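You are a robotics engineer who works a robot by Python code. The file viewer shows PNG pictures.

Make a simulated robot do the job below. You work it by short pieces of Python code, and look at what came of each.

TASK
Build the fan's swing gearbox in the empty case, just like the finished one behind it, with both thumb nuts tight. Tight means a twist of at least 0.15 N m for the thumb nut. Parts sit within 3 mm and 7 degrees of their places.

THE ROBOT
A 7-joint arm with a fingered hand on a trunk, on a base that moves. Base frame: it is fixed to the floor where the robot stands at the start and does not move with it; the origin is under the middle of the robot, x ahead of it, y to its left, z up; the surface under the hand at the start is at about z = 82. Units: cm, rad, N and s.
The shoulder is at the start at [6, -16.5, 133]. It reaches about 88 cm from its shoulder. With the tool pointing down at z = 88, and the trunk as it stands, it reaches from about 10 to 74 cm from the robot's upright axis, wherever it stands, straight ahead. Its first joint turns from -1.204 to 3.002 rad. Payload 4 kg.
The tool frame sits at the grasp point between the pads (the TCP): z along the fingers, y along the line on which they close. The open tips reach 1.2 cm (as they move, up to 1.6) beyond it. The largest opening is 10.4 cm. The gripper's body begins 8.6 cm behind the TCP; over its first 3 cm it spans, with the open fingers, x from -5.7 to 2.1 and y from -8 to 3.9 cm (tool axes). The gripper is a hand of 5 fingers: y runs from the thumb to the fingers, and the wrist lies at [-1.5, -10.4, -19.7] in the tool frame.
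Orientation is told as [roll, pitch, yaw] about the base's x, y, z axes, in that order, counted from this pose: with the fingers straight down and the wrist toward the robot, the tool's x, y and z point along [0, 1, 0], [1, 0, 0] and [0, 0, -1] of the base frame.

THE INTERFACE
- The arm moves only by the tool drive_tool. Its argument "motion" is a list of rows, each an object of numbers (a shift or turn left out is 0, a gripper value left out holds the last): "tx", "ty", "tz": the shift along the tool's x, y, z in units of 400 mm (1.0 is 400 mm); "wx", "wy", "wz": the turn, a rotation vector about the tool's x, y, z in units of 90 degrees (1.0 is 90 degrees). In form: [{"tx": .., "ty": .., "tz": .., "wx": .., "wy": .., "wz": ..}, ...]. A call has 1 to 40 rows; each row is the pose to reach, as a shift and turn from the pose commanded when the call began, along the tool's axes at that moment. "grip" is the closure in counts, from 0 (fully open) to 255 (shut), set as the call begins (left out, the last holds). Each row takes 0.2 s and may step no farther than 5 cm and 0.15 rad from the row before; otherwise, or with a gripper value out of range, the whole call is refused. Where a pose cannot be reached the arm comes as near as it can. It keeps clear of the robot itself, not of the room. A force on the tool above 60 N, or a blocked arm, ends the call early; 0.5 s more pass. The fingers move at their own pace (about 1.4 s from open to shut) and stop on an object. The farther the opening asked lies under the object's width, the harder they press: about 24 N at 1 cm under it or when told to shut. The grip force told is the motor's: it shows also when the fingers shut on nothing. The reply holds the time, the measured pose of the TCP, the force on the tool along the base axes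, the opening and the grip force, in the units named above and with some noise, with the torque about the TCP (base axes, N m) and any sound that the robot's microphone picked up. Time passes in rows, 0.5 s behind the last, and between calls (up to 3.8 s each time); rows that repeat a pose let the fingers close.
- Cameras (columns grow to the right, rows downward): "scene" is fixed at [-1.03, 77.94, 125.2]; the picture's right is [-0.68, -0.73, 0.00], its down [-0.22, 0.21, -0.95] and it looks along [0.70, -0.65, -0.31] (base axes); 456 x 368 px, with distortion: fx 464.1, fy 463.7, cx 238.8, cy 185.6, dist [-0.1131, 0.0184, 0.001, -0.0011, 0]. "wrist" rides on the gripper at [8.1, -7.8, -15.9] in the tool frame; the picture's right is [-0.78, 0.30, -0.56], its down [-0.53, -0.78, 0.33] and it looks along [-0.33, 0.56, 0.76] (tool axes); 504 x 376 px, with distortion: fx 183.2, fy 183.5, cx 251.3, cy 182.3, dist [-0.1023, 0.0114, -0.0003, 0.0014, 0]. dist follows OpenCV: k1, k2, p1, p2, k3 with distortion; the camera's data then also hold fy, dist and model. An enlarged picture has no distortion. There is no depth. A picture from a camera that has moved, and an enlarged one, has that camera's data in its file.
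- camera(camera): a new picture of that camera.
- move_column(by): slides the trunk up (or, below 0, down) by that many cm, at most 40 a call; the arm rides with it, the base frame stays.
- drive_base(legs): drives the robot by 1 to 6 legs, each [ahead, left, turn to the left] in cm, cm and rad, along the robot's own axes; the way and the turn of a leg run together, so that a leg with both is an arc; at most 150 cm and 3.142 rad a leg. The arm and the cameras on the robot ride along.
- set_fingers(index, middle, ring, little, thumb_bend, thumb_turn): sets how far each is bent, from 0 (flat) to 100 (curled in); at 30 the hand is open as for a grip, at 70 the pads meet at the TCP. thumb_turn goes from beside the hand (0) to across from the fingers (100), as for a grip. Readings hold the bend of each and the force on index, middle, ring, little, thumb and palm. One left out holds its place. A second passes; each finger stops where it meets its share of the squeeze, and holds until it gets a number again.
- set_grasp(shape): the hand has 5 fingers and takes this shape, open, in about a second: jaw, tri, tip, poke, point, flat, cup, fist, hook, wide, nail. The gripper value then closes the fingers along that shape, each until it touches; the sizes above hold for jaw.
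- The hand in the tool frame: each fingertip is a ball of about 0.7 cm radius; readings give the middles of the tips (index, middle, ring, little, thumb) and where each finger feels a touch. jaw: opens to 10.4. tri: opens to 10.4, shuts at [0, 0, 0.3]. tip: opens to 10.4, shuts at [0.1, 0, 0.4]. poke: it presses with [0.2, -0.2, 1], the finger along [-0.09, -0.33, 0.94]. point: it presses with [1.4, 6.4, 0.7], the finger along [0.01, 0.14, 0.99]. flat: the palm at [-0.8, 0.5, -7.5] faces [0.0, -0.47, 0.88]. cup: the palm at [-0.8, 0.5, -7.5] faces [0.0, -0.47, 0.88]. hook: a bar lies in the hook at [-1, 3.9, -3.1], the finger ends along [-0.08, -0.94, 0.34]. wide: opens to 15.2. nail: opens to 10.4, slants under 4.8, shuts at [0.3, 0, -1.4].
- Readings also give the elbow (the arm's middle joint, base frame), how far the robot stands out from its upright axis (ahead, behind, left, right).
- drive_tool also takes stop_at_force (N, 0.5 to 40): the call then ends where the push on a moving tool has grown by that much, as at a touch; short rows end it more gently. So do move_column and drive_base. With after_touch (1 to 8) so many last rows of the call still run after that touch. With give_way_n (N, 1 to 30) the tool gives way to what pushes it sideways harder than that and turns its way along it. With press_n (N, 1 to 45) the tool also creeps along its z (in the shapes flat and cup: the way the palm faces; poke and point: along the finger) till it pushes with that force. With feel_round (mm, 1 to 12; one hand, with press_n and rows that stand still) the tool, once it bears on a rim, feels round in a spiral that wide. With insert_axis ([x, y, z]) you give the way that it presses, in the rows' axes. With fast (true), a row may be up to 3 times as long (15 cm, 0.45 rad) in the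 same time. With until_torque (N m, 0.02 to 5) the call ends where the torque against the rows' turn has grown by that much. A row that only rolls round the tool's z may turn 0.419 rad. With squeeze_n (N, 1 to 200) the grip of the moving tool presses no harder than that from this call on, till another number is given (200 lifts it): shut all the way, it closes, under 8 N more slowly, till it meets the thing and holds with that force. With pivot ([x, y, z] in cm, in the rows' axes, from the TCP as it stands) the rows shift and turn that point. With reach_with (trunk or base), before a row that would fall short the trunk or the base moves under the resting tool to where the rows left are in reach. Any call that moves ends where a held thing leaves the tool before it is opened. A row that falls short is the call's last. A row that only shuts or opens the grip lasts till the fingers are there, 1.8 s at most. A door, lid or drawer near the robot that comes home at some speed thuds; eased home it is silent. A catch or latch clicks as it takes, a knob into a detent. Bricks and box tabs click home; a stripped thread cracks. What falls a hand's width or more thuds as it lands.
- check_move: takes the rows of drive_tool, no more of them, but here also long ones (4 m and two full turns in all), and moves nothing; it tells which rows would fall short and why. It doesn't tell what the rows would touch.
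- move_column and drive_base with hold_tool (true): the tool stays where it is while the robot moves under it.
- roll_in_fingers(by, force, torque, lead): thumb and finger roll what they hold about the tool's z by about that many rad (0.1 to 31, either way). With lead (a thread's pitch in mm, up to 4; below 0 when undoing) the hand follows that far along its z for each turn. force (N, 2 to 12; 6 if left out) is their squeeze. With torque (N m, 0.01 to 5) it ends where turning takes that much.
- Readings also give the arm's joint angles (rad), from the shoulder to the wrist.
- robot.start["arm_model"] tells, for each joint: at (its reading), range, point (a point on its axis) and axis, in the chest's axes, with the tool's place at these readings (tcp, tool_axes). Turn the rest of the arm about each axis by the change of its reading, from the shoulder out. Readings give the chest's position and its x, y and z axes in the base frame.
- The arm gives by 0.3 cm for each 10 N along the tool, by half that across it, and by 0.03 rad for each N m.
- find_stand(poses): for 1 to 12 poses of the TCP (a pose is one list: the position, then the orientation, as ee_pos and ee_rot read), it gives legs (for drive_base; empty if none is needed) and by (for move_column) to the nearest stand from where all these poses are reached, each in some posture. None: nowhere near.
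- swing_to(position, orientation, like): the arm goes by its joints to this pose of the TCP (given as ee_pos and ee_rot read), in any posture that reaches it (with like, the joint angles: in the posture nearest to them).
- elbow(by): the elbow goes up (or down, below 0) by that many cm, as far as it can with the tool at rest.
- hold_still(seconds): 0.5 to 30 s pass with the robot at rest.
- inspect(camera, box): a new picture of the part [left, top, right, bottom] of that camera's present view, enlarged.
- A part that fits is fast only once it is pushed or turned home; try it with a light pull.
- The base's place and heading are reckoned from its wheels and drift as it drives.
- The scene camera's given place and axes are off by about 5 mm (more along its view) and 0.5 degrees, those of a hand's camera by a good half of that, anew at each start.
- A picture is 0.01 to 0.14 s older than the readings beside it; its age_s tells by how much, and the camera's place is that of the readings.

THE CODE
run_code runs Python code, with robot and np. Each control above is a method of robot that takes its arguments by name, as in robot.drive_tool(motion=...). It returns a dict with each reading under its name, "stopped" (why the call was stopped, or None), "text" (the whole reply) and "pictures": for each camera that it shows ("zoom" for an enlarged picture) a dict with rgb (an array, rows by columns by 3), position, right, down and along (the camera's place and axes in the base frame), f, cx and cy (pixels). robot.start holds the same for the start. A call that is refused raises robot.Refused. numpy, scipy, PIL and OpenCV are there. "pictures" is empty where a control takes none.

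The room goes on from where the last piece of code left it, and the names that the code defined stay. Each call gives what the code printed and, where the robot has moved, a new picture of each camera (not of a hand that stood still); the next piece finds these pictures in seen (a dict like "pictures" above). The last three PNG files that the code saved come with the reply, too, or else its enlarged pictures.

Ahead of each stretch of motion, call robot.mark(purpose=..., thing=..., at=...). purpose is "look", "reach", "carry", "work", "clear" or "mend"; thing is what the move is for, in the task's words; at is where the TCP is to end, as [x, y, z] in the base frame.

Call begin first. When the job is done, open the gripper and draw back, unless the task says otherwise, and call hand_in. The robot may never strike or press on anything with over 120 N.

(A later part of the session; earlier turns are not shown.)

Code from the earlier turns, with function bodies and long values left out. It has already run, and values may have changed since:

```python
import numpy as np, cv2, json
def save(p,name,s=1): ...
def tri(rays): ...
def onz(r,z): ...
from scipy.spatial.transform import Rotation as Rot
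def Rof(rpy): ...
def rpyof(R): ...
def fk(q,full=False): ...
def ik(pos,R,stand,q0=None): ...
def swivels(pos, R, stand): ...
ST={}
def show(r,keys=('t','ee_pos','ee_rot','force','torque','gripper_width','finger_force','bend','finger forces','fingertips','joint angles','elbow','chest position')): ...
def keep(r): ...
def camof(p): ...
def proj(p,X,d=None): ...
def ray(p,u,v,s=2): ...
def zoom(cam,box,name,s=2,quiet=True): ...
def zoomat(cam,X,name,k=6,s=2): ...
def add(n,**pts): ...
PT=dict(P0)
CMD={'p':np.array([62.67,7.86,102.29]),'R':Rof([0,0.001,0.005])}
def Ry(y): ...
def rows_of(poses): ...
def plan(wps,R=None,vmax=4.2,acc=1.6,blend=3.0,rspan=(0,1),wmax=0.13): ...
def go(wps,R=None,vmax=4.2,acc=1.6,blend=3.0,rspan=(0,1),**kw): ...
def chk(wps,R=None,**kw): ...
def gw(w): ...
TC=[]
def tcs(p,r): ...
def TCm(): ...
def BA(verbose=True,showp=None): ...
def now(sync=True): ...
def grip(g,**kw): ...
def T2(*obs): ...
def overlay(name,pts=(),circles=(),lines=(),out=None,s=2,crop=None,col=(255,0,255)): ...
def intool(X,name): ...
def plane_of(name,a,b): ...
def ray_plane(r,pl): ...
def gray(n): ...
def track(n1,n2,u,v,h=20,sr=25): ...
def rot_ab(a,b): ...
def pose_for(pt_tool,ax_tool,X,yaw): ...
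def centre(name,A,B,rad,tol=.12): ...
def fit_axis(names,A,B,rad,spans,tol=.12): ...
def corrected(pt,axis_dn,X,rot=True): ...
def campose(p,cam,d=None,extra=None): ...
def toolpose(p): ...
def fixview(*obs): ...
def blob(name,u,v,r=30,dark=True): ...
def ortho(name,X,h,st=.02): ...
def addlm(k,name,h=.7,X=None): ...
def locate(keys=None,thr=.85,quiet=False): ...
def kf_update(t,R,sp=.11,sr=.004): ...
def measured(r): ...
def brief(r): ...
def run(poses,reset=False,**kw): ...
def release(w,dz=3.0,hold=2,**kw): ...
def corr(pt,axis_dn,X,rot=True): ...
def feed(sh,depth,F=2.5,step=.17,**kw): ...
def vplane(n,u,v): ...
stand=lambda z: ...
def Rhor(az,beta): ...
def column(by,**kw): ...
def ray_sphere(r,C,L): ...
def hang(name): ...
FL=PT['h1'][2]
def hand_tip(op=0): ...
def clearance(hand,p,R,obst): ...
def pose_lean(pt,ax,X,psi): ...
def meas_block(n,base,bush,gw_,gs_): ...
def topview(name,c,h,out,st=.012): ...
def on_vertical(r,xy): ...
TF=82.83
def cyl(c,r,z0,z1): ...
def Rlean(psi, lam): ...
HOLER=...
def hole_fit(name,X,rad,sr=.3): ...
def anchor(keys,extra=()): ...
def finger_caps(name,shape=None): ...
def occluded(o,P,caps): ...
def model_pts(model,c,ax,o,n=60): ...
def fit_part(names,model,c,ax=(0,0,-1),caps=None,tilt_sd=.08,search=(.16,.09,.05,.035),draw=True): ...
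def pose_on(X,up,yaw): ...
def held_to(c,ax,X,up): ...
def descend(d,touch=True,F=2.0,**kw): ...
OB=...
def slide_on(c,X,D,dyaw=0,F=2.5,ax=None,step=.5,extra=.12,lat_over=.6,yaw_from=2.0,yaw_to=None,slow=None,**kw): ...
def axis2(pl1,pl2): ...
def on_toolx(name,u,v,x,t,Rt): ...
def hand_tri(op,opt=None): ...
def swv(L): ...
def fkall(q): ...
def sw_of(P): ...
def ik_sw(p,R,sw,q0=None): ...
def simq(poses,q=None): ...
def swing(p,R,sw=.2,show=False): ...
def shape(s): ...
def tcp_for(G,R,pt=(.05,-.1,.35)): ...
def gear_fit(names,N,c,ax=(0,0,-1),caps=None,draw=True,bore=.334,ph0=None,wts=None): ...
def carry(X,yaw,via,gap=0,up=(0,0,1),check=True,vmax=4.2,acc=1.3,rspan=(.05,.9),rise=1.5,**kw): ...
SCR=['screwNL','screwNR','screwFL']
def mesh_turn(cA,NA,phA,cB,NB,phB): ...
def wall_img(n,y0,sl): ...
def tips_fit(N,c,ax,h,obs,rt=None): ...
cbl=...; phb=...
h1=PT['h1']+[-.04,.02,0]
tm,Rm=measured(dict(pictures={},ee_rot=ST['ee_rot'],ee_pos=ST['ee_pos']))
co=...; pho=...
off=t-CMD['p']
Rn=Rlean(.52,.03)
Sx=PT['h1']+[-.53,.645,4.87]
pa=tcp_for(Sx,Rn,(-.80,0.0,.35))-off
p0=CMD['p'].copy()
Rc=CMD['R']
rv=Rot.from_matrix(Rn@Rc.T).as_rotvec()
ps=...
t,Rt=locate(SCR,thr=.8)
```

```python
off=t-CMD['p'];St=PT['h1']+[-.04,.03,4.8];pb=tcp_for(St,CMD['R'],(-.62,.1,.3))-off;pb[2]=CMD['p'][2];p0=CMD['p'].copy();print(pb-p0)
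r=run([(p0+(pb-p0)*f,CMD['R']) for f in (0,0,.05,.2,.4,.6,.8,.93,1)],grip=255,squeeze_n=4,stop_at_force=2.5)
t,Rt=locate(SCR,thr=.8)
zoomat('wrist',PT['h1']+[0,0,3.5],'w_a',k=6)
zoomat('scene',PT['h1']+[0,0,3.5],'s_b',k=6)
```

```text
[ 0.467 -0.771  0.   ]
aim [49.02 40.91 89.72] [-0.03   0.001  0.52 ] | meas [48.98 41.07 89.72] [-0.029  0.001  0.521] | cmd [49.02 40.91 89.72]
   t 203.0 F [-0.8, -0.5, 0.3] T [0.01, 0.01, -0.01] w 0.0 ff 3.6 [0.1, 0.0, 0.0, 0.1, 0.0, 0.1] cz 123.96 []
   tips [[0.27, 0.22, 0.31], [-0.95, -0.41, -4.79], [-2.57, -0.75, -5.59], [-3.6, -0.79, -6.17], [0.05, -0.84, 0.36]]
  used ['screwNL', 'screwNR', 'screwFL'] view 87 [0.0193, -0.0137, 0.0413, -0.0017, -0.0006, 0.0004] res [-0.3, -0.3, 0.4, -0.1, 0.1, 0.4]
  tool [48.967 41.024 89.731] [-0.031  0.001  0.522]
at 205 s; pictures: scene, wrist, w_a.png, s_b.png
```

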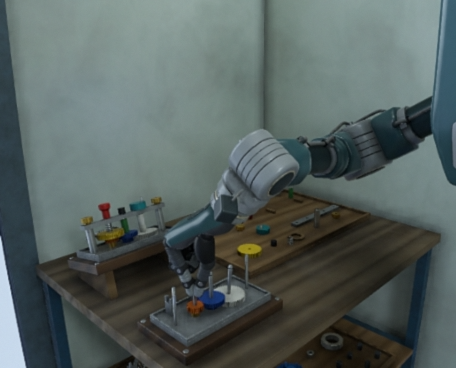

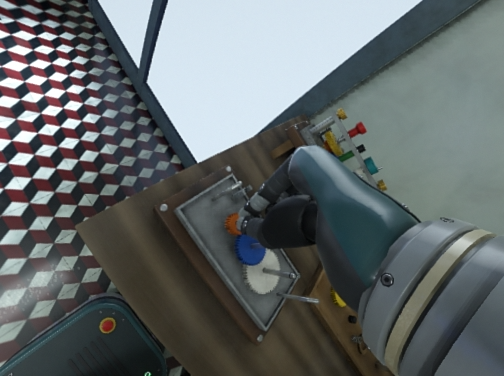

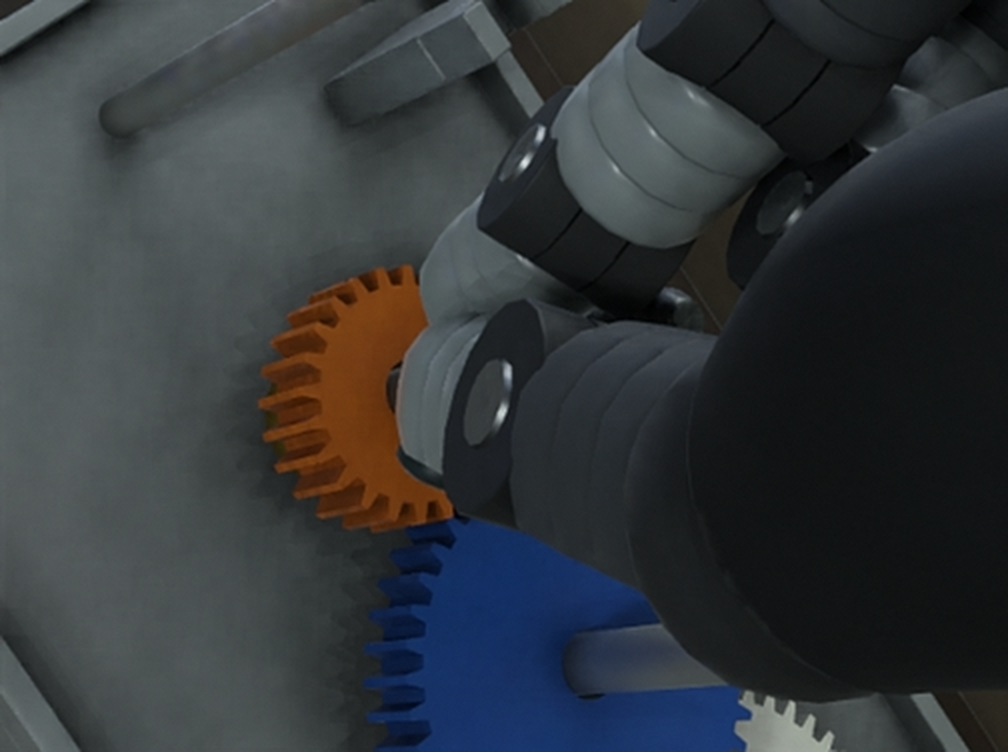

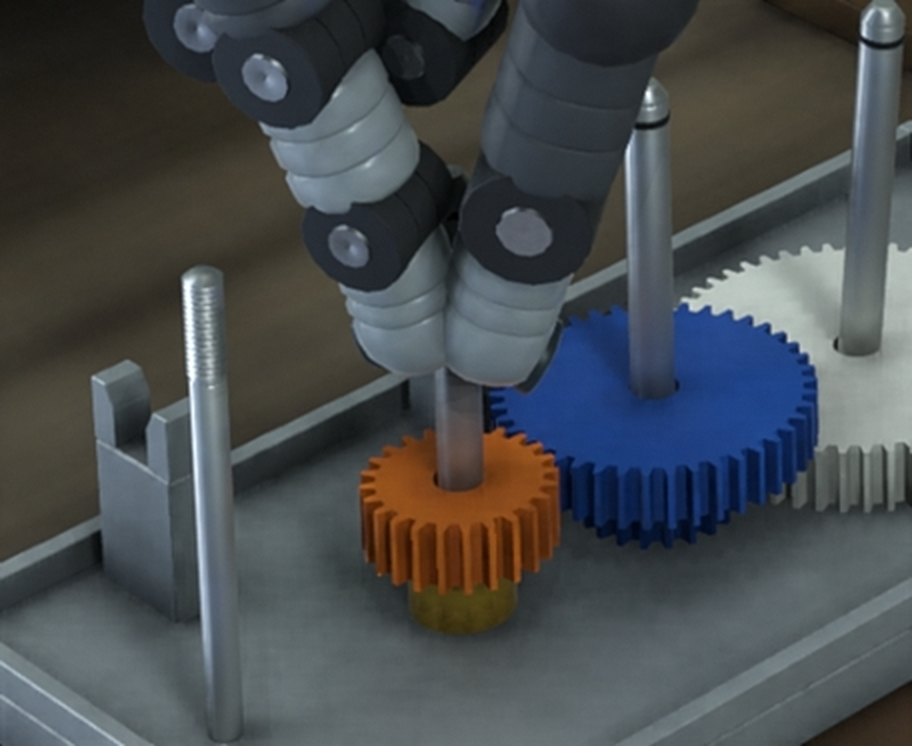

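```python
co,ao,pho=tips_fit(24,PT['h1']+[0,0,1.95],[0,0,-1],.94,[('w_a',.94,[(273,343),(262,373),(259,405),(264,437),(277,467),(296,495),(319,515),(346,526)]),
 ('s_b',.94,[(380,572),(398,584),(421,591),(445,594),(469,593),(492,589),(515,579),(534,567)]),('s_b',0,[(406,437),(386,447),(371,460),(500,428),(522,435),(540,445),(553,457)])])
print(co-PT['h1'])
print('top',T2(('w_a',682,303),('s_b',456,171))[0]-PT['h1'])
overlay('s_b',lines=[(PT['h1']+[0,0,2],PT['h1']+[0,0,6.3])],out='o1.png')
overlay('w_a',lines=[(PT['h1']+[0,0,2],PT['h1']+[0,0,6.3])],circles=[(PT['h1']+[0,0,6.3],.13),(PT['h1']+[0,0,5.85],.29)],out='o2.png')
```

```text
tips [49.519 40.341 86.473] [-0.031  0.027 -0.999] tilt 2.3 phase 0.2072 rms 1.26
[ 0.069 -0.04   1.888]
top [-0.185  0.11   6.493]
at 205 s; pictures: o1.png, o2.png
```

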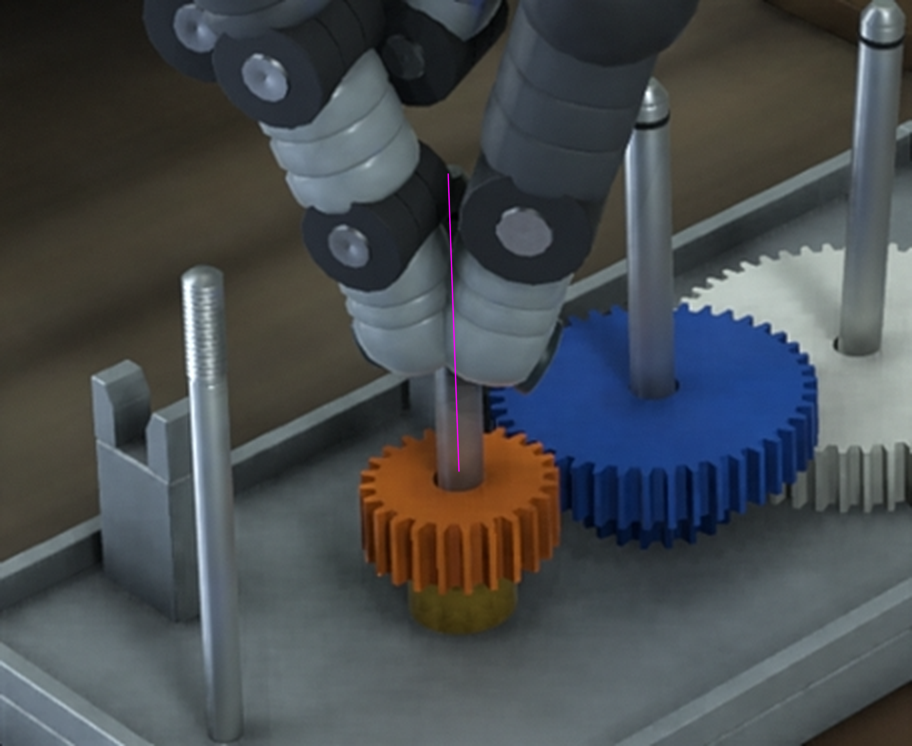

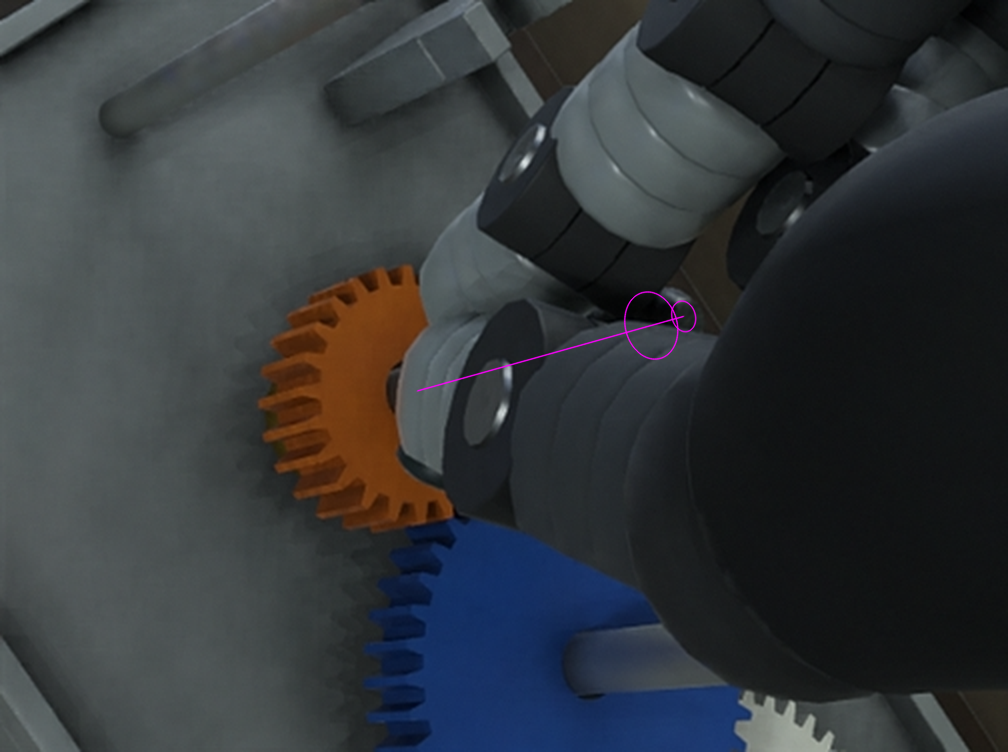

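```python
OB['blue']=(cbl,2.0,FL+1.8)
for yaw in (0,.1,.2,.3,.4):
    R=Ry(yaw);p=PT['h1']+[0,0,2.94+.15]+R@[.05,.2,0];print(yaw,[{k:clearance({k:v},p,R,OB)[::2] for k,v in hand_tri(op,op+.2).items()} for op in (2.5,)])
RY=Ry(.2);pY=np.r_[PT['yellow'][:2],87.3]+RY@[.03,0,0]
p0=CMD['p'].copy();x=CMD['R'][:,0]
ps=plan([p0+x*.7+[0,0,.8],p0+x*.7+[0,0,4.2],[56,26,94],pY+[0,0,2.5],pY],RY,blend=[.6,2,5,2.3],rspan=(.15,.9),acc=1.4)
qs=simq(ps[::2]+ps[-1:]);print(len(ps),[fkall(q)[0][3].round(1).tolist() for q in qs[::3]],fkall(qs[-1])[0][3],sw_of(fkall(qs[-1])[0]));print(np.array([p for p,R in ps]).round(1)[:7])
```

```text
0 [{'index': (0.85, 'fLb'), 'middle': (0.63, 'fRb'), 'thumb': (2.37, 'h1'), 'ring': (0.93, 'h2'), 'little': (1.79, 'h2')}]
0.1 [{'index': (0.51, 'fLb'), 'middle': (0.97, 'fRb'), 'thumb': (2.19, 'blue'), 'ring': (1.02, 'h2'), 'little': (1.83, 'h2')}]
0.2 [{'index': (0.21, 'fLb'), 'middle': (1.32, 'fRb'), 'thumb': (1.96, 'blue'), 'ring': (1.1, 'h2'), 'little': (1.88, 'h2')}]
0.3 [{'index': (-0.02, 'fLb'), 'middle': (1.55, 'fLb'), 'thumb': (1.72, 'blue'), 'ring': (1.18, 'h2'), 'little': (1.95, 'h2')}]
0.4 [{'index': (-0.27, 'fLf'), 'middle': (1.19, 'fLb'), 'thumb': (1.48, 'blue'), 'ring': (1.27, 'h2'), 'little': (2.05, 'h2')}]
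12 [[45.4, 3.9, 105.9], [45.2, -10.4, 107.8], [41.4, -17.2, 107.2]] [ 41.404 -17.175 107.211] 1.2384122326250313
[[48.8 41.3 90.2]
 [48.7 41.5 92.1]
 [49.6 39.6 93.9]
 [51.2 36.1 93.9]
 [52.9 32.6 94. ]
 [54.6 29.1 93.9]
 [56.4 25.7 93.5]]
at 205 s; pictures: none, as the robot has not moved
```

```python
robot.mark(purpose='clear',thing='left shaft',at=[48.7,41.5,94])
p0=CMD['p'].copy();x=CMD['R'][:,0]*[1,1,0]
r=run([(p0+x*a+[0,0,z],CMD['R']) for a,z in ((.25,.1),(.5,.8),(.55,2.2),(.55,3.6),(.55,4.3))])
t,Rt=locate(SCR,thr=.8)
zoomat('wrist',PT['h1']+[0,-1,3],'w_a',k=4)
zoomat('scene',PT['h1']+[0,-1,3],'s_b',k=5)
RY=Ry(.06);pY=np.r_[PT['yellow'][:2],87.3]
swing(pY,RY,.25,show=True)
```

```text
aim [48.74 41.39 94.02] [-0.03   0.001  0.52 ] | meas [48.7  41.54 94.06] [-0.029  0.002  0.521] | cmd [48.73 41.44 94.03]
   t 206.6 F [-0.3, 0.4, 0.5] T [-0.02, 0.0, -0.03] w 0.0 ff 4.0 [0.0, 0.0, 0.0, 0.1, 0.0, 0.0] cz 123.94 []
   tips [[0.18, 0.21, 0.37], [-0.88, -0.47, -4.69], [-2.57, -0.75, -5.59], [-3.6, -0.79, -6.17], [-0.02, -0.66, 0.36]]
  used ['screwNL', 'screwNR', 'screwFL'] view 88 [-0.0367, -0.0653, -0.0024, -0.0006, -0.0002, 0.0008] res [-0.1, 1.0, -0.3, -0.2, 0.4, -0.7]
  tool [48.701 41.487 94.082] [-0.03   0.002  0.522]
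   [48.5 41.7 94.1] [-0.03 -0.    0.52] [ 46.7   4.9 108.2] [ 39.9  35.7 113.9]
   [49.9 41.8 95.4] [ 0.04 -0.02  0.51] [ 45.3   4.1 105.6] [ 41.4  34.5 114.8]
   [51.9 41.  96.2] [ 0.09 -0.05  0.48] [ 43.6   3.2 103.1] [ 43.3  32.9 115.2]
   [54.3 39.2 96.4] [ 0.12 -0.06  0.43] [ 41.7   2.4 100.7] [ 45.3  30.8 115.1]
   [56.8 36.4 95.9] [ 0.14 -0.07  0.36] [39.6  1.5 98.6] [ 47.3  28.2 114.4]
   [59.1 32.6 94.6] [ 0.14 -0.07  0.29] [37.2  0.6 96.6] [ 49.1  25.3 113.2]
   [61.  28.  92.7] [ 0.11 -0.05  0.22] [34.7 -0.4 94.8] [ 50.6  21.9 111.5]
   [62.1 22.6 90.2] [ 0.07 -0.03  0.14] [31.9 -1.4 93.4] [ 51.6  18.3 109.4]
   [62.4 16.4 87.3] [0.   0.   0.06] [29.1 -2.4 92.2] [ 52.1  14.3 107. ]
at 209 s; pictures: scene, wrist, w_a.png, s_b.png
```

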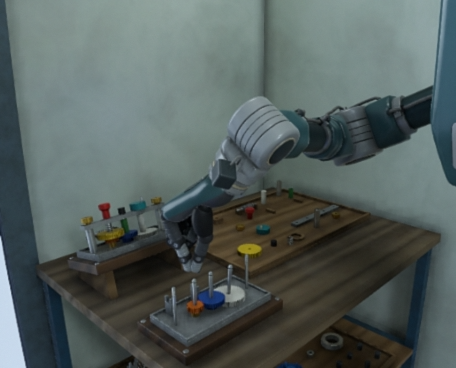

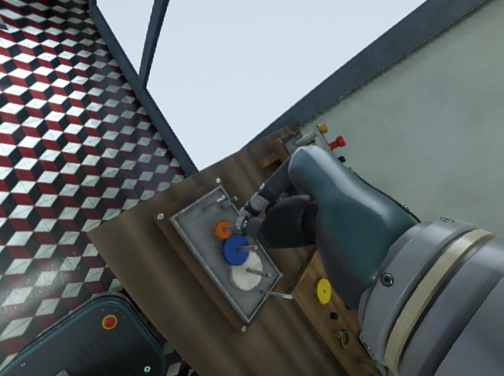

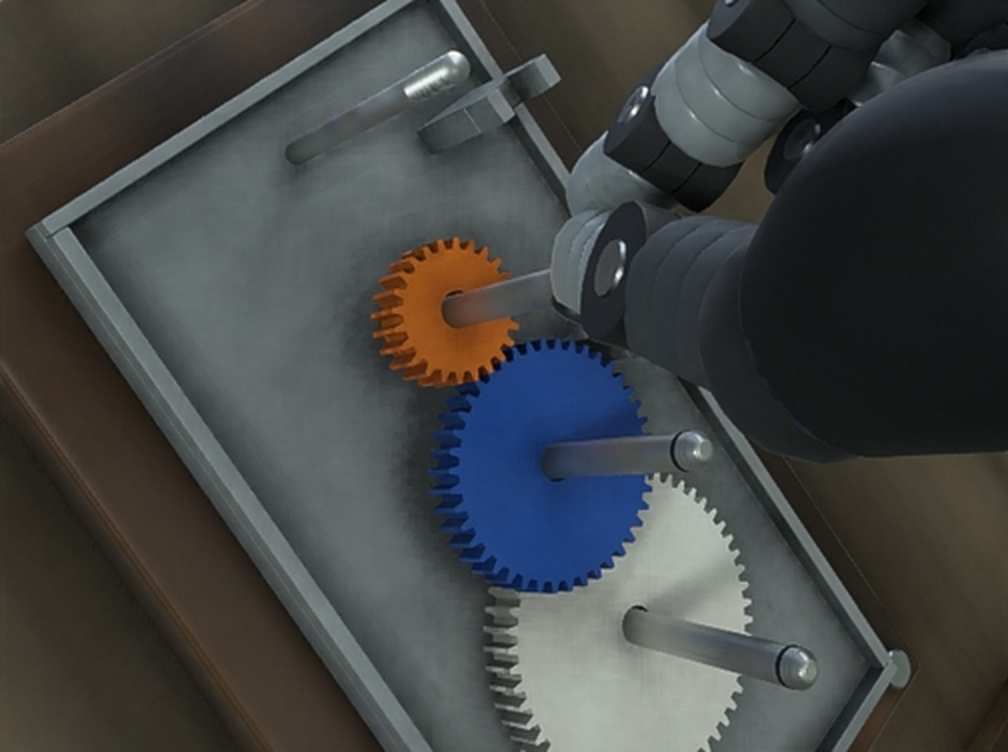

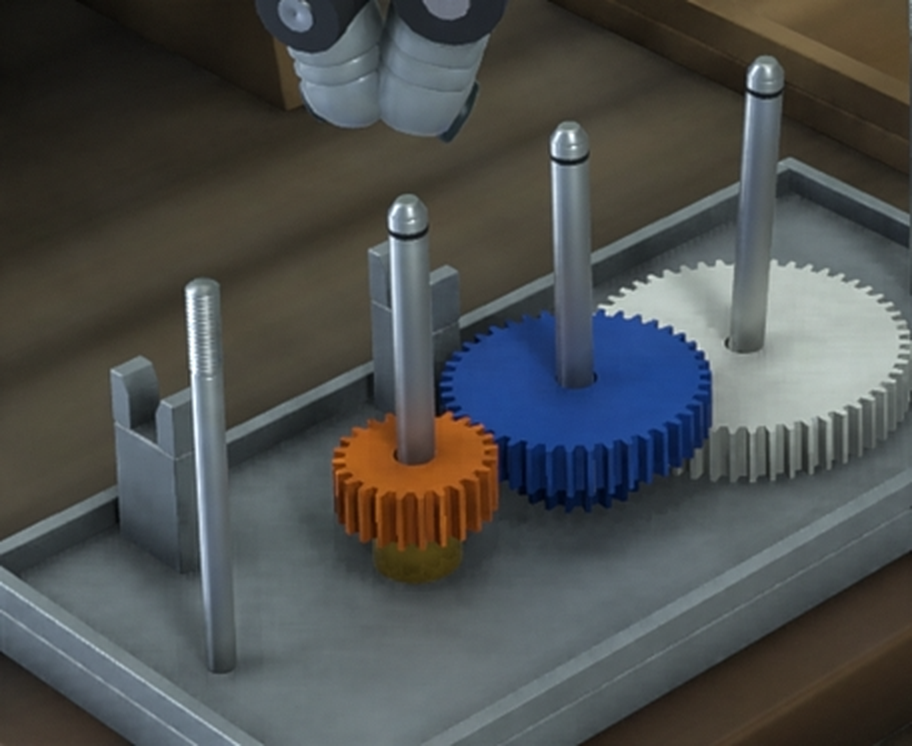

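```python
robot.mark(purpose='reach',thing='yellow gear',at=[62.4,16.4,84])
r=swing(pY,RY,.35)
r=shape('tri')
t,Rt=anchor(['b1','b2','b4','sh1b','sh2b','sh3b','yellow'])
zoomat('wrist',PT['yellow'],'w_a',k=3)
zoomat('scene',PT['yellow']+[0,0,1],'s_a',k=6)
```

```text
swing meas [62.34 16.44 87.28] [0.    0.004 0.061] elbow [30.1, -4.23, 92.52] None
   t 211.7 F [-0.2, 0.1, -0.2] T [0.02, -0.01, 0.01] w 0.0 ff 4.3 [0.0, 0.0, 0.0, 0.0, 0.0, 0.1] cz 124.03 []
   tips [[0.18, 0.3, 0.33], [-0.88, -0.47, -4.69], [-2.57, -0.75, -5.59], [-3.6, -0.79, -6.17], [-0.02, -0.66, 0.36]]
   t 212.8 F [0.7, -0.5, 0.1] T [0.01, -0.01, -0.02] w 9.57 ff 0.0 [0.0, 0.0, 0.0, 0.0, 0.1, 0.0] cz 124.02 []
   tips [[0.8, 5.48, 0.44], [-0.89, 5.18, 0.41], [-2.57, -0.75, -5.59], [-3.6, -0.79, -6.17], [0.03, -5.67, 0.26]]
   b1 [ 0.27 -0.3 ] 0.278 0.14 0.054 False
   b2 [-0.16 -0.09] 0.339 0.24 0.05 False
   b4 [-0.17  0.22] 0.334 0.06 0.052 False
   sh1b [-0.03  0.02] 0.357 0.56 0.007 True
   sh2b [-0.01 -0.  ] 0.356 0.55 0.007 True
   sh3b [-0.22  0.12] 0.334 0.17 0.059 False
   yellow [-0.07  0.02] 0.335 0.54 0.004 True
view 90 [0.0816, -0.0294, -0.0272, -0.0002, 0.0004, 0.0005] res [0.3, 0.1, -0.6, 0.2, 0.3, -0.3]
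  tool [62.438 16.49  87.361] [-0.     0.005  0.062] cmd [62.387 16.444 87.3  ]
at 216 s; pictures: scene, wrist, w_a.png, s_a.png
```

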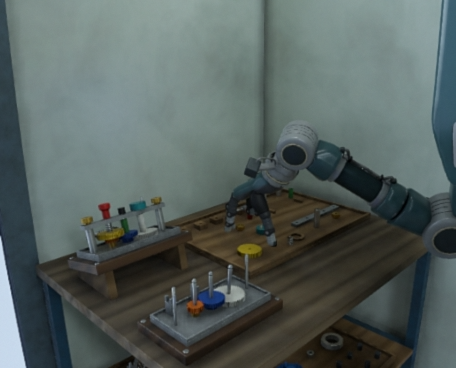

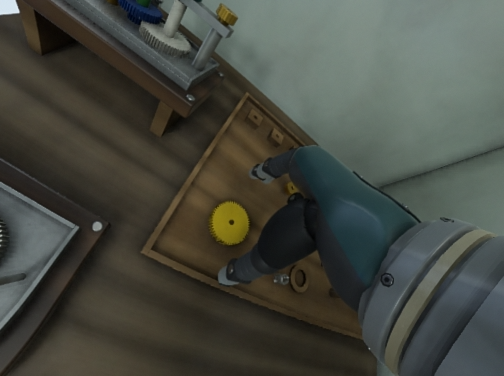

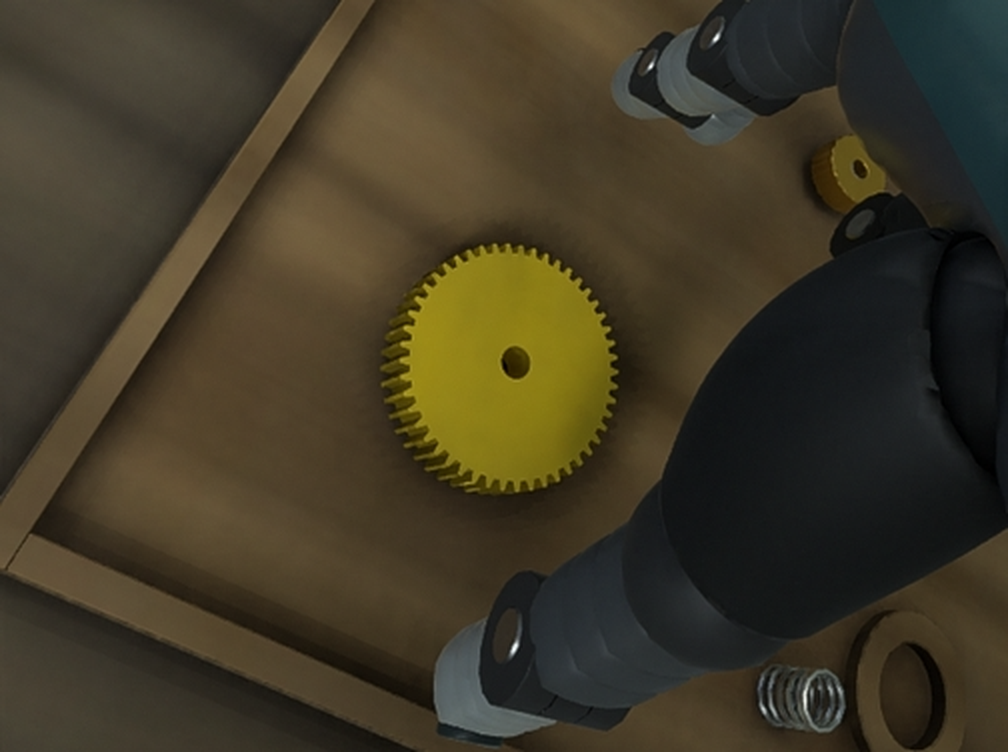

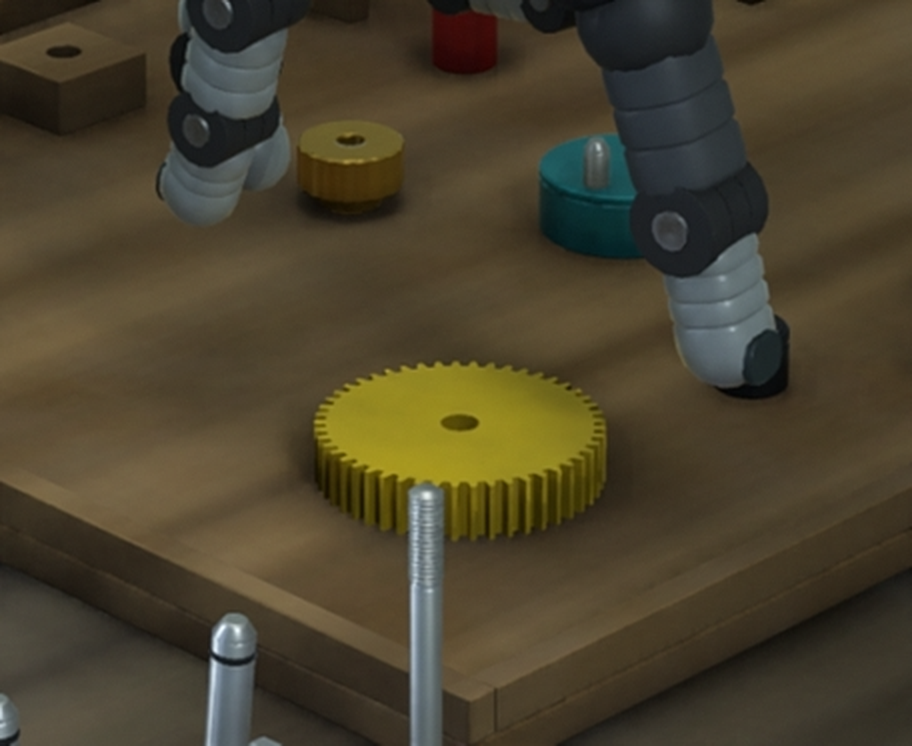

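```python
pg=tcp_for(np.r_[PT['yellow'][:2],TF+1.19],RY,(-.03,-.05,0));off=t-CMD['p']
r=go([pg-off+[0,0,1.5],pg-off],RY,vmax=.8,acc=.3,grip=gw(5.9),stop_at_force=2.2)
t,Rt=anchor(['sh1b','sh2b','yellow']);g=Rt.T@(PT['yellow']-t);print('gear in tool',g)
zoomat('wrist',PT['yellow'],'w_b',k=4)
if abs(g[0])<.25 and abs(g[1])<.3 and g[2]<.3:
    r=grip(255,squeeze_n=7)
    if min(r['finger forces'][0],r['finger forces'][1])>1.5 and r['finger forces'][4]>4:
        robot.mark(purpose='carry',thing='yellow gear',at=[49.5,40.4,92.9])
        p0=CMD['p'].copy();R=CMD['R']
        r=run([(p0+[0,0,z],R) for z in (.2,.7,1.6,2.7,3.5,3.9)])
t,Rt=anchor(['sh1b','sh2b','sh3b'])
c=t+Rt@[0,-.1,.2]
zoomat('wrist',c,'w_a',k=4)
zoomat('scene',c,'s_a',k=6)
```

```text
aim [62.39 16.43 83.96] [0.   0.   0.06] | meas [62.25 16.42 84.04] [0.001 0.004 0.061] | cmd [62.34 16.43 83.99]
   t 219.6 F [-0.1, 0.0, 0.8] T [0.01, -0.03, 0.03] w 5.96 ff 0.1 [0.0, 0.2, 0.0, 0.0, 0.0, 0.1] cz 124.04 []
   tips [[0.93, 3.7, 0.39], [-0.92, 3.68, 0.37], [-2.5, -0.7, -5.6], [-3.6, -0.79, -6.17], [0.03, -3.69, 0.32]]
   sh1b [-0.13 -0.03] 0.356 0.55 0.01 True
   sh2b [-0.13 -0.04] 0.356 0.54 0.011 True
   yellow [-0.14 -0.01] 0.336 0.52 0.004 True
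view 91 [0.1174, -0.0032, 0.0021, -0.0, -0.0002, 0.0015] res [0.0, 0.0, -0.4, 0.2, 0.3, -0.3]
  tool [62.307 16.422 84.055] [0.001 0.005 0.062] cmd [62.335 16.426 83.986]
gear in tool [0.017 0.082 0.232]
aim [62.34 16.43 83.99] [0.    0.001 0.06 ] | meas [62.25 16.39 84.04] [0.001 0.004 0.061] | cmd [62.34 16.43 83.99]
   t 220.9 F [-0.2, 0.3, -0.1] T [-0.02, 0.0, -0.01] w 4.12 ff 6.9 [2.6, 1.4, 0.0, 0.0, 4.3, 0.0] cz 124.04 ['mean force: [0.03, -0.12, 0.23]', 'touch: [[0.88, 2.22, 0.43], [-0.57, 2.19, 0.46], -, -, [0.05, -2.42, 0.26]]']
   tips [[0.84, 2.7, 0.35], [-0.89, 2.74, 0.42], [-2.54, -0.69, -5.64], [-3.6, -0.81, -6.34], [0.03, -3.01, 0.34]]
   sh1b [-0.15 -0.02] 0.356 0.55 0.01 True
   sh2b [-0.15 -0.02] 0.355 0.54 0.01 True
   sh3b [-0.12 -0.02] 0.343 0.45 0.022 True
view 92 [0.0466, 0.0127, 0.0171, 0.0011, -0.0013, 0.0004] res [0.5, 0.2, 0.1, -0.6, -0.5, 0.3]
  tool [62.249 16.426 84.072] [0.002 0.004 0.06 ] cmd [62.335 16.426 83.986]
at 221 s; pictures: scene, wrist, w_b.png, w_a.png, s_a.png
```

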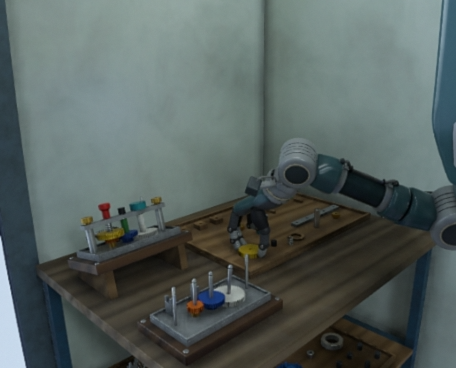

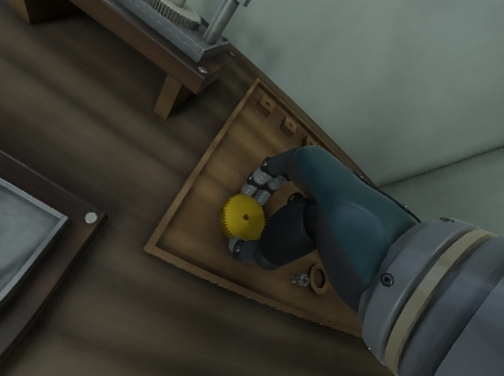

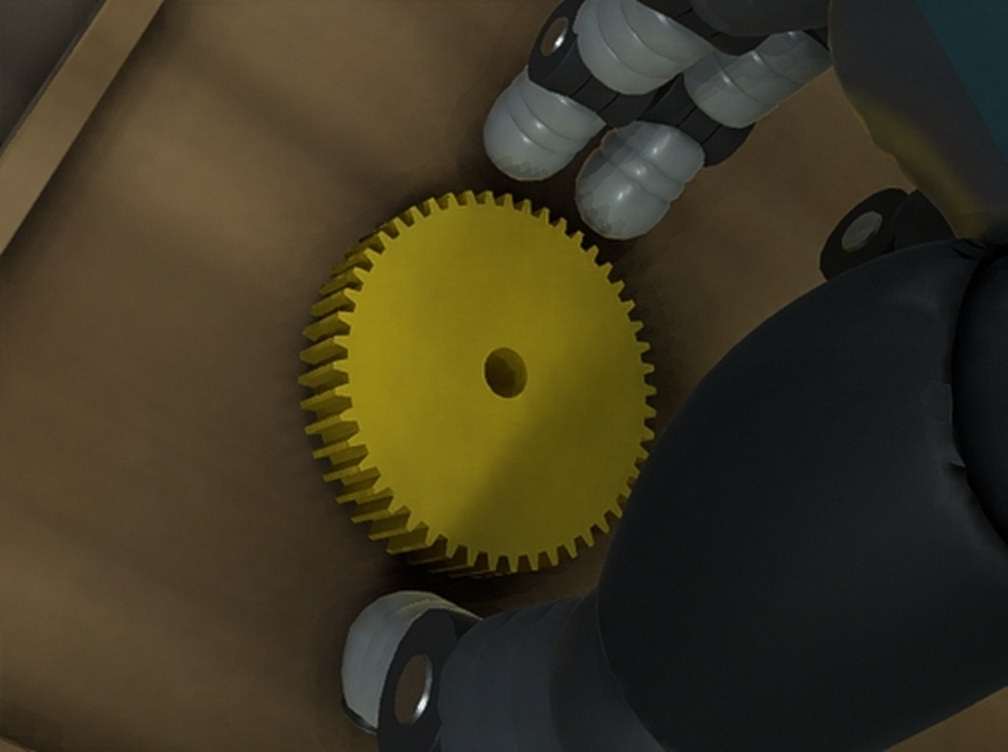

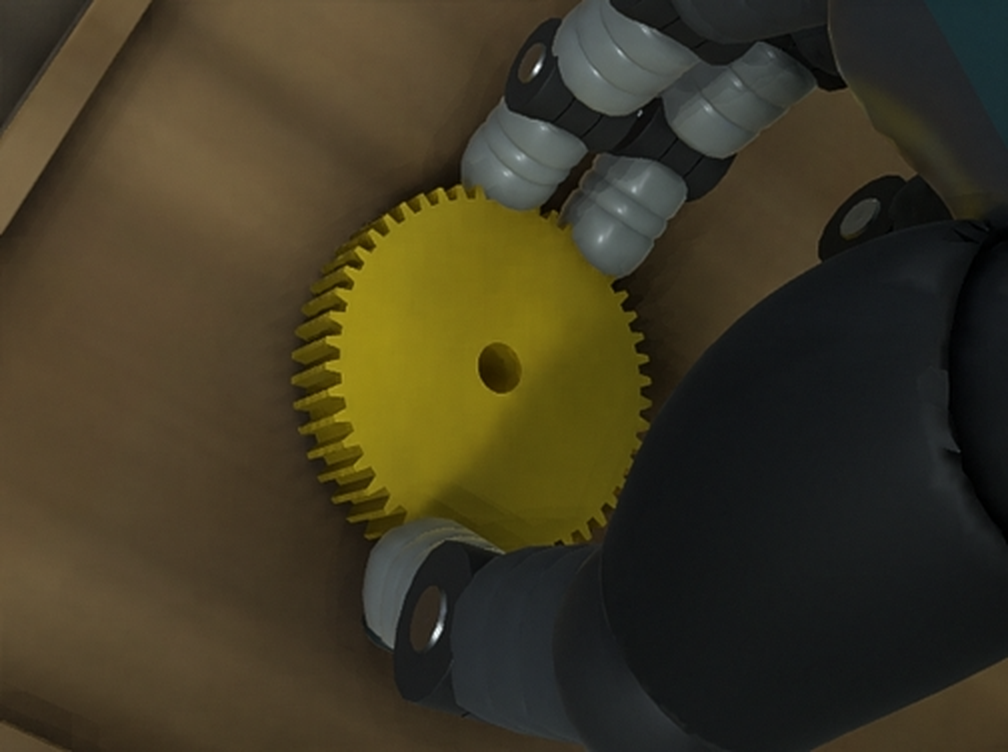

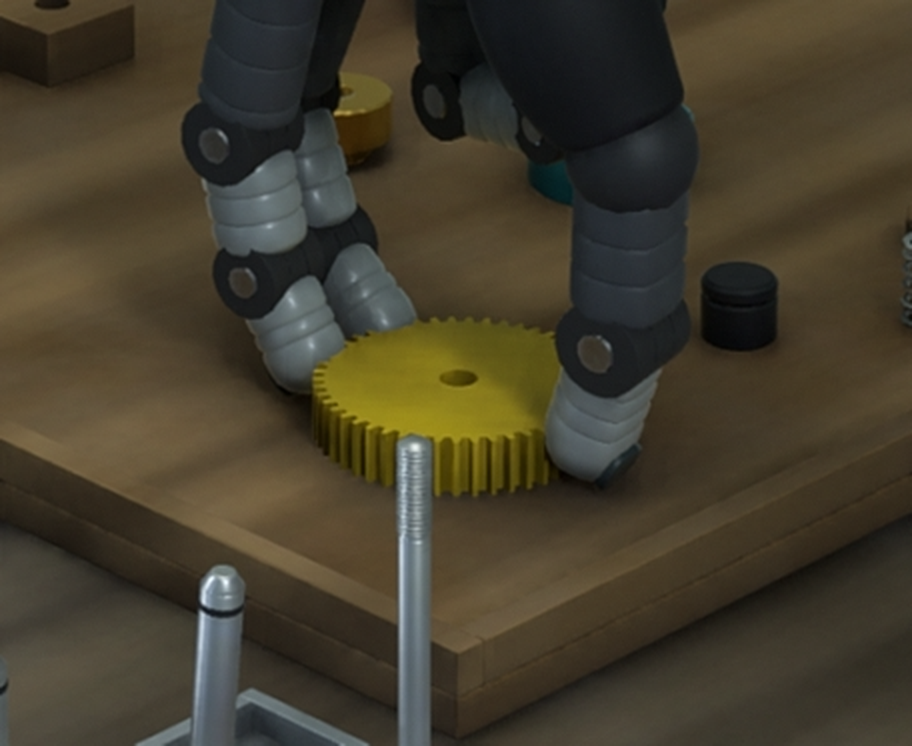

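```python
PT['yellow0']=PT['yellow'].copy();HOLER.pop('yellow')
HELD=dict(c=np.array([.03,.06,.23]),ax=Rt.T@np.array([0,0,-1.]),h=1.0)
robot.mark(purpose='carry',thing='yellow gear',at=[49.4,40.4,92.9])
p,R=pose_on(PT['h1']+[0,0,7.1],[0,0,1],.06);p0=CMD['p'].copy()
ps=[(p0+[0,0,.15],CMD['R'])]+plan([p0+[0,0,6],[57,26,94.6],p+[0,0,1.5],p],R,vmax=3.8,acc=1.1,blend=[4,5,1.3])
print(robot.check_move(motion=rows_of(ps))['text'][:200])
r=run(ps);print(r['elbow'])
t,Rt=locate(SCR,thr=.8)
c=t+Rt@HELD['c']
zoomat('wrist',c+[0,0,-1],'w_a',k=4)
zoomat('scene',c+[0,0,-2],'s_a',k=6)
```

```text
every row is in reach
fingertips at the last pose, as now bent (base frame): [[52.1, 41.4, 92.5], [52.2, 39.6, 92.5], [48.9, 37.8, 98.5], [48.9, 36.7, 99.2], [46.4, 40.2, 92.6]]
aim [49.39 40.35 92.92] [0.002 0.004 0.06 ] | meas [49.43 40.34 92.82] [0.001 0.004 0.06 ] | cmd [49.41 40.35 92.87]
   t 224.7 F [-0.1, 0.7, 0.1] T [-0.02, 0.01, 0.01] w 3.94 ff 6.8 [4.0, 2.4, 0.0, 0.0, 6.3, 0.0] cz 124.07 ['touch: [[0.8, 2.24, 0.34], [-0.58, 2.11, 0.39], -, -, [-0.01, -2.41, 0.23]]']
   tips [[0.84, 2.7, 0.35], [-0.87, 2.6, 0.42], [-2.45, -0.57, -6.48], [-3.7, -0.59, -7.01], [0.03, -3.01, 0.34]]
[43.01, 7.71, 103.57]
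  used ['screwNL', 'screwNR', 'screwFL'] view 93 [0.1054, -0.0557, 0.045, -0.0022, -0.003, 0.0001] res [0.3, -0.2, 0.2, 0.1, -0.1, -0.1]
  tool [49.449 40.267 92.85 ] [-0.001  0.001  0.06 ]
at 225 s; pictures: scene, wrist, w_a.png, s_a.png
```

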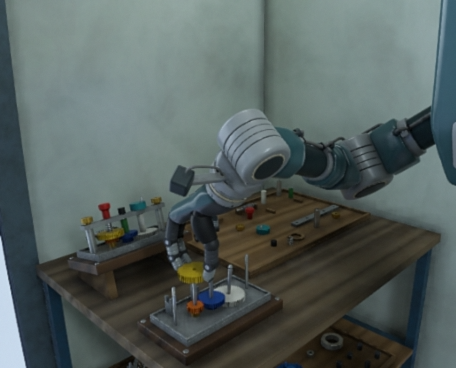

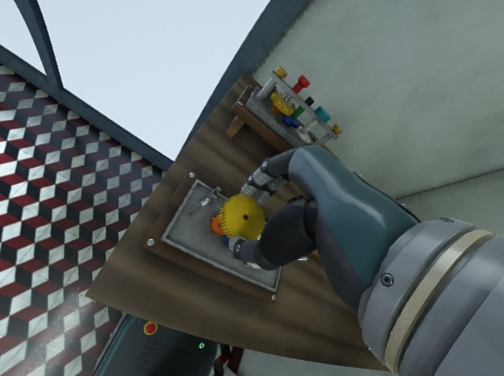

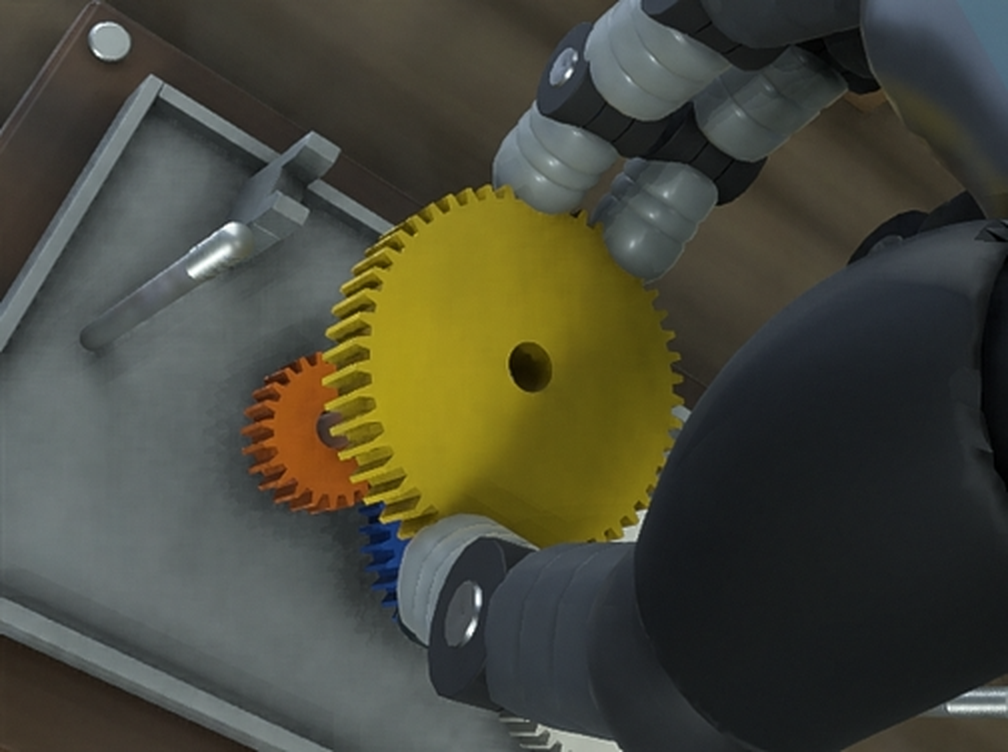

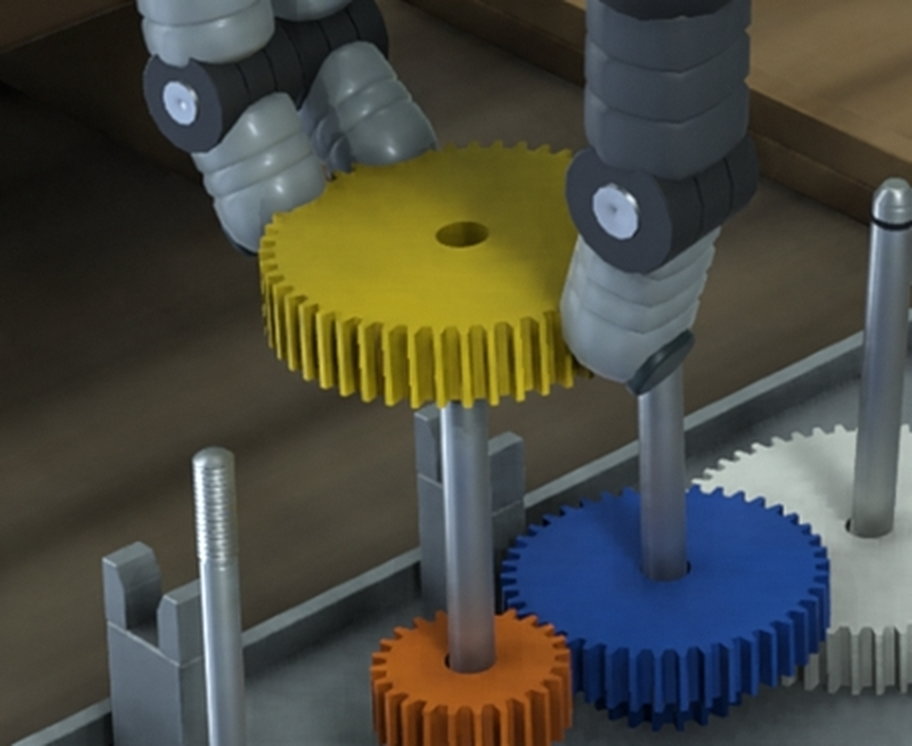

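```python
X,e=T2(('w_a',530,367),('s_a',462,234));print(X,e,intool(X,'w_a'))
c,ax,ph=tips_fit(50,X,[0,0,-1],1.0,[('w_a','c',(530,367)),('s_a','c',(462,234)),
 ('w_a',0,[(659,292),(668,313),(675,335),(680,357),(682,380),(681,402)]),
 ('w_a',1.0,[(342,290),(333,311),(327,334),(324,358),(323,382),(326,407),(331,431),(340,455),(351,478),(365,500),(382,519),(402,536)]),
 ('s_a',1.0,[(303,379),(325,388),(346,395),(367,400),(391,404),(416,406),(442,406),(467,406),(494,403),(520,399),(545,393)]),
 ('s_a',0,[(453,146),(475,143),(497,142),(522,143),(546,146),(566,150)])])
c2,ax2,ph2=gear_fit(['w_a','s_a'],50,X,ax,ph0=ph)
print(X-PT['h1'])
```

```text
[49.326 40.358 92.62 ] [0.01 0.01] [ 0.098 -0.117  0.23 ]
  tips [49.427 40.34  92.57 ] [-0.012  0.007 -1.   ] tilt 0.8 phase 0.0128 rms 1.71
  gear [49.388 40.345 92.589] axis [ 0.009  0.003 -1.   ] tilt 0.5 phase 0.0075 score [np.float64(0.23), np.float32(0.21), np.float64(0.19), np.float32(0.23)]
[-0.125 -0.023  8.035]
at 225 s; pictures: w_a.png, s_a.png
```

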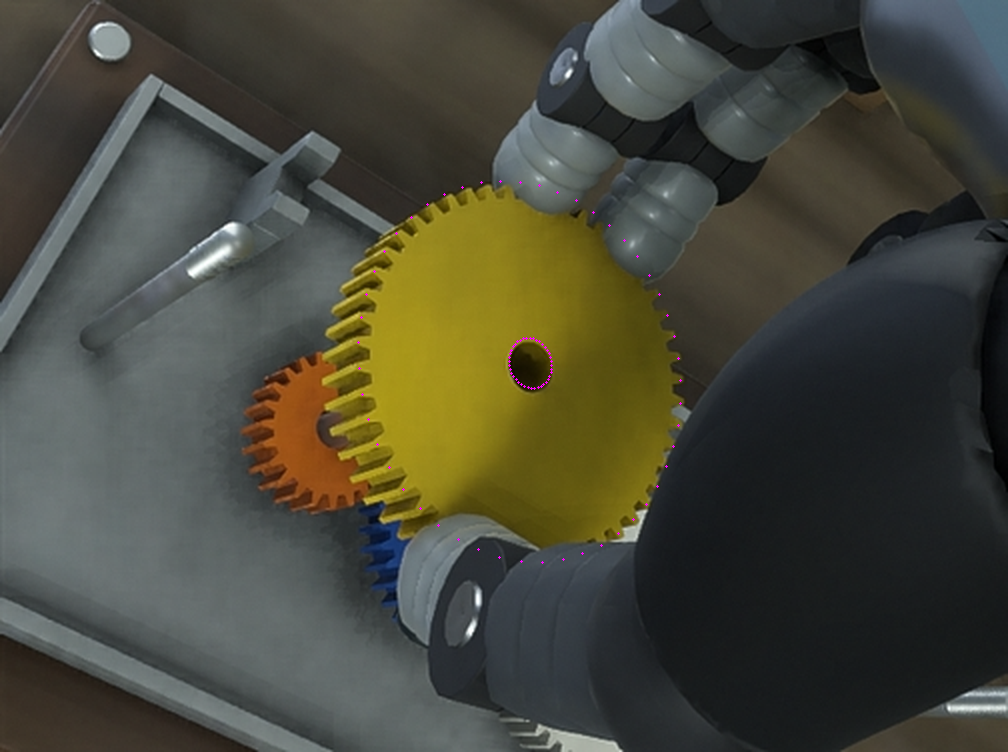

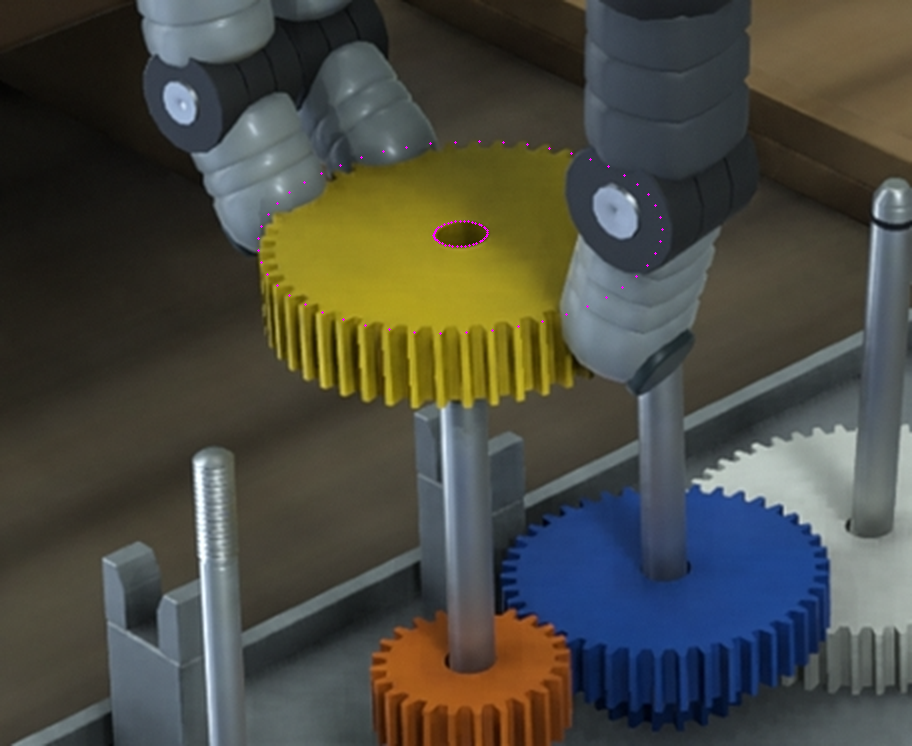

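```python
HELD['c']=intool(X,'w_a')
robot.mark(purpose='carry',thing='yellow gear',at=[49.55,40.3,87.75])
r=slide_on(X,X+[.08,.03,0],X[2]-1.0-FL-1.93,F=2.0,extra=.08,step=.55)
print(r['stopped'])
t,Rt=locate(SCR,thr=.8)
c=t+Rt@HELD['c'];print(c-PT['h1'])
zoomat('wrist',c+[0,0,.5],'w_a',k=4)
zoomat('scene',c+[0,0,.5],'s_a',k=6)
```

```text
aim [49.49 40.38 87.69] [0.001 0.004 0.06 ] | meas [49.52 40.41 87.63] [0.001 0.002 0.061] | cmd [49.5  40.39 87.67]
   t 228.6 F [0.3, 0.3, -0.3] T [-0.02, 0.01, 0.0] w 3.94 ff 7.3 [4.0, 2.4, 0.1, 0.0, 6.4, 0.1] cz 124.05 ['touch: [[0.78, 2.1, 0.4], [-0.67, 2.18, 0.37], -, -, [0.01, -2.38, 0.33]]']
   tips [[0.84, 2.7, 0.35], [-0.87, 2.6, 0.42], [-2.45, -0.57, -6.48], [-3.7, -0.59, -7.01], [0.03, -3.01, 0.34]]
None
  used ['screwNL', 'screwNR', 'screwFL'] view 94 [0.0422, -0.0495, 0.0641, -0.0029, -0.0007, 0.001] res [0.4, -0.1, 0.3, 0.2, -0.5, -0.2]
  tool [49.517 40.355 87.739] [-0.     0.001  0.06 ]
[-0.057  0.065  2.924]
at 229 s; pictures: scene, wrist, w_a.png, s_a.png
```

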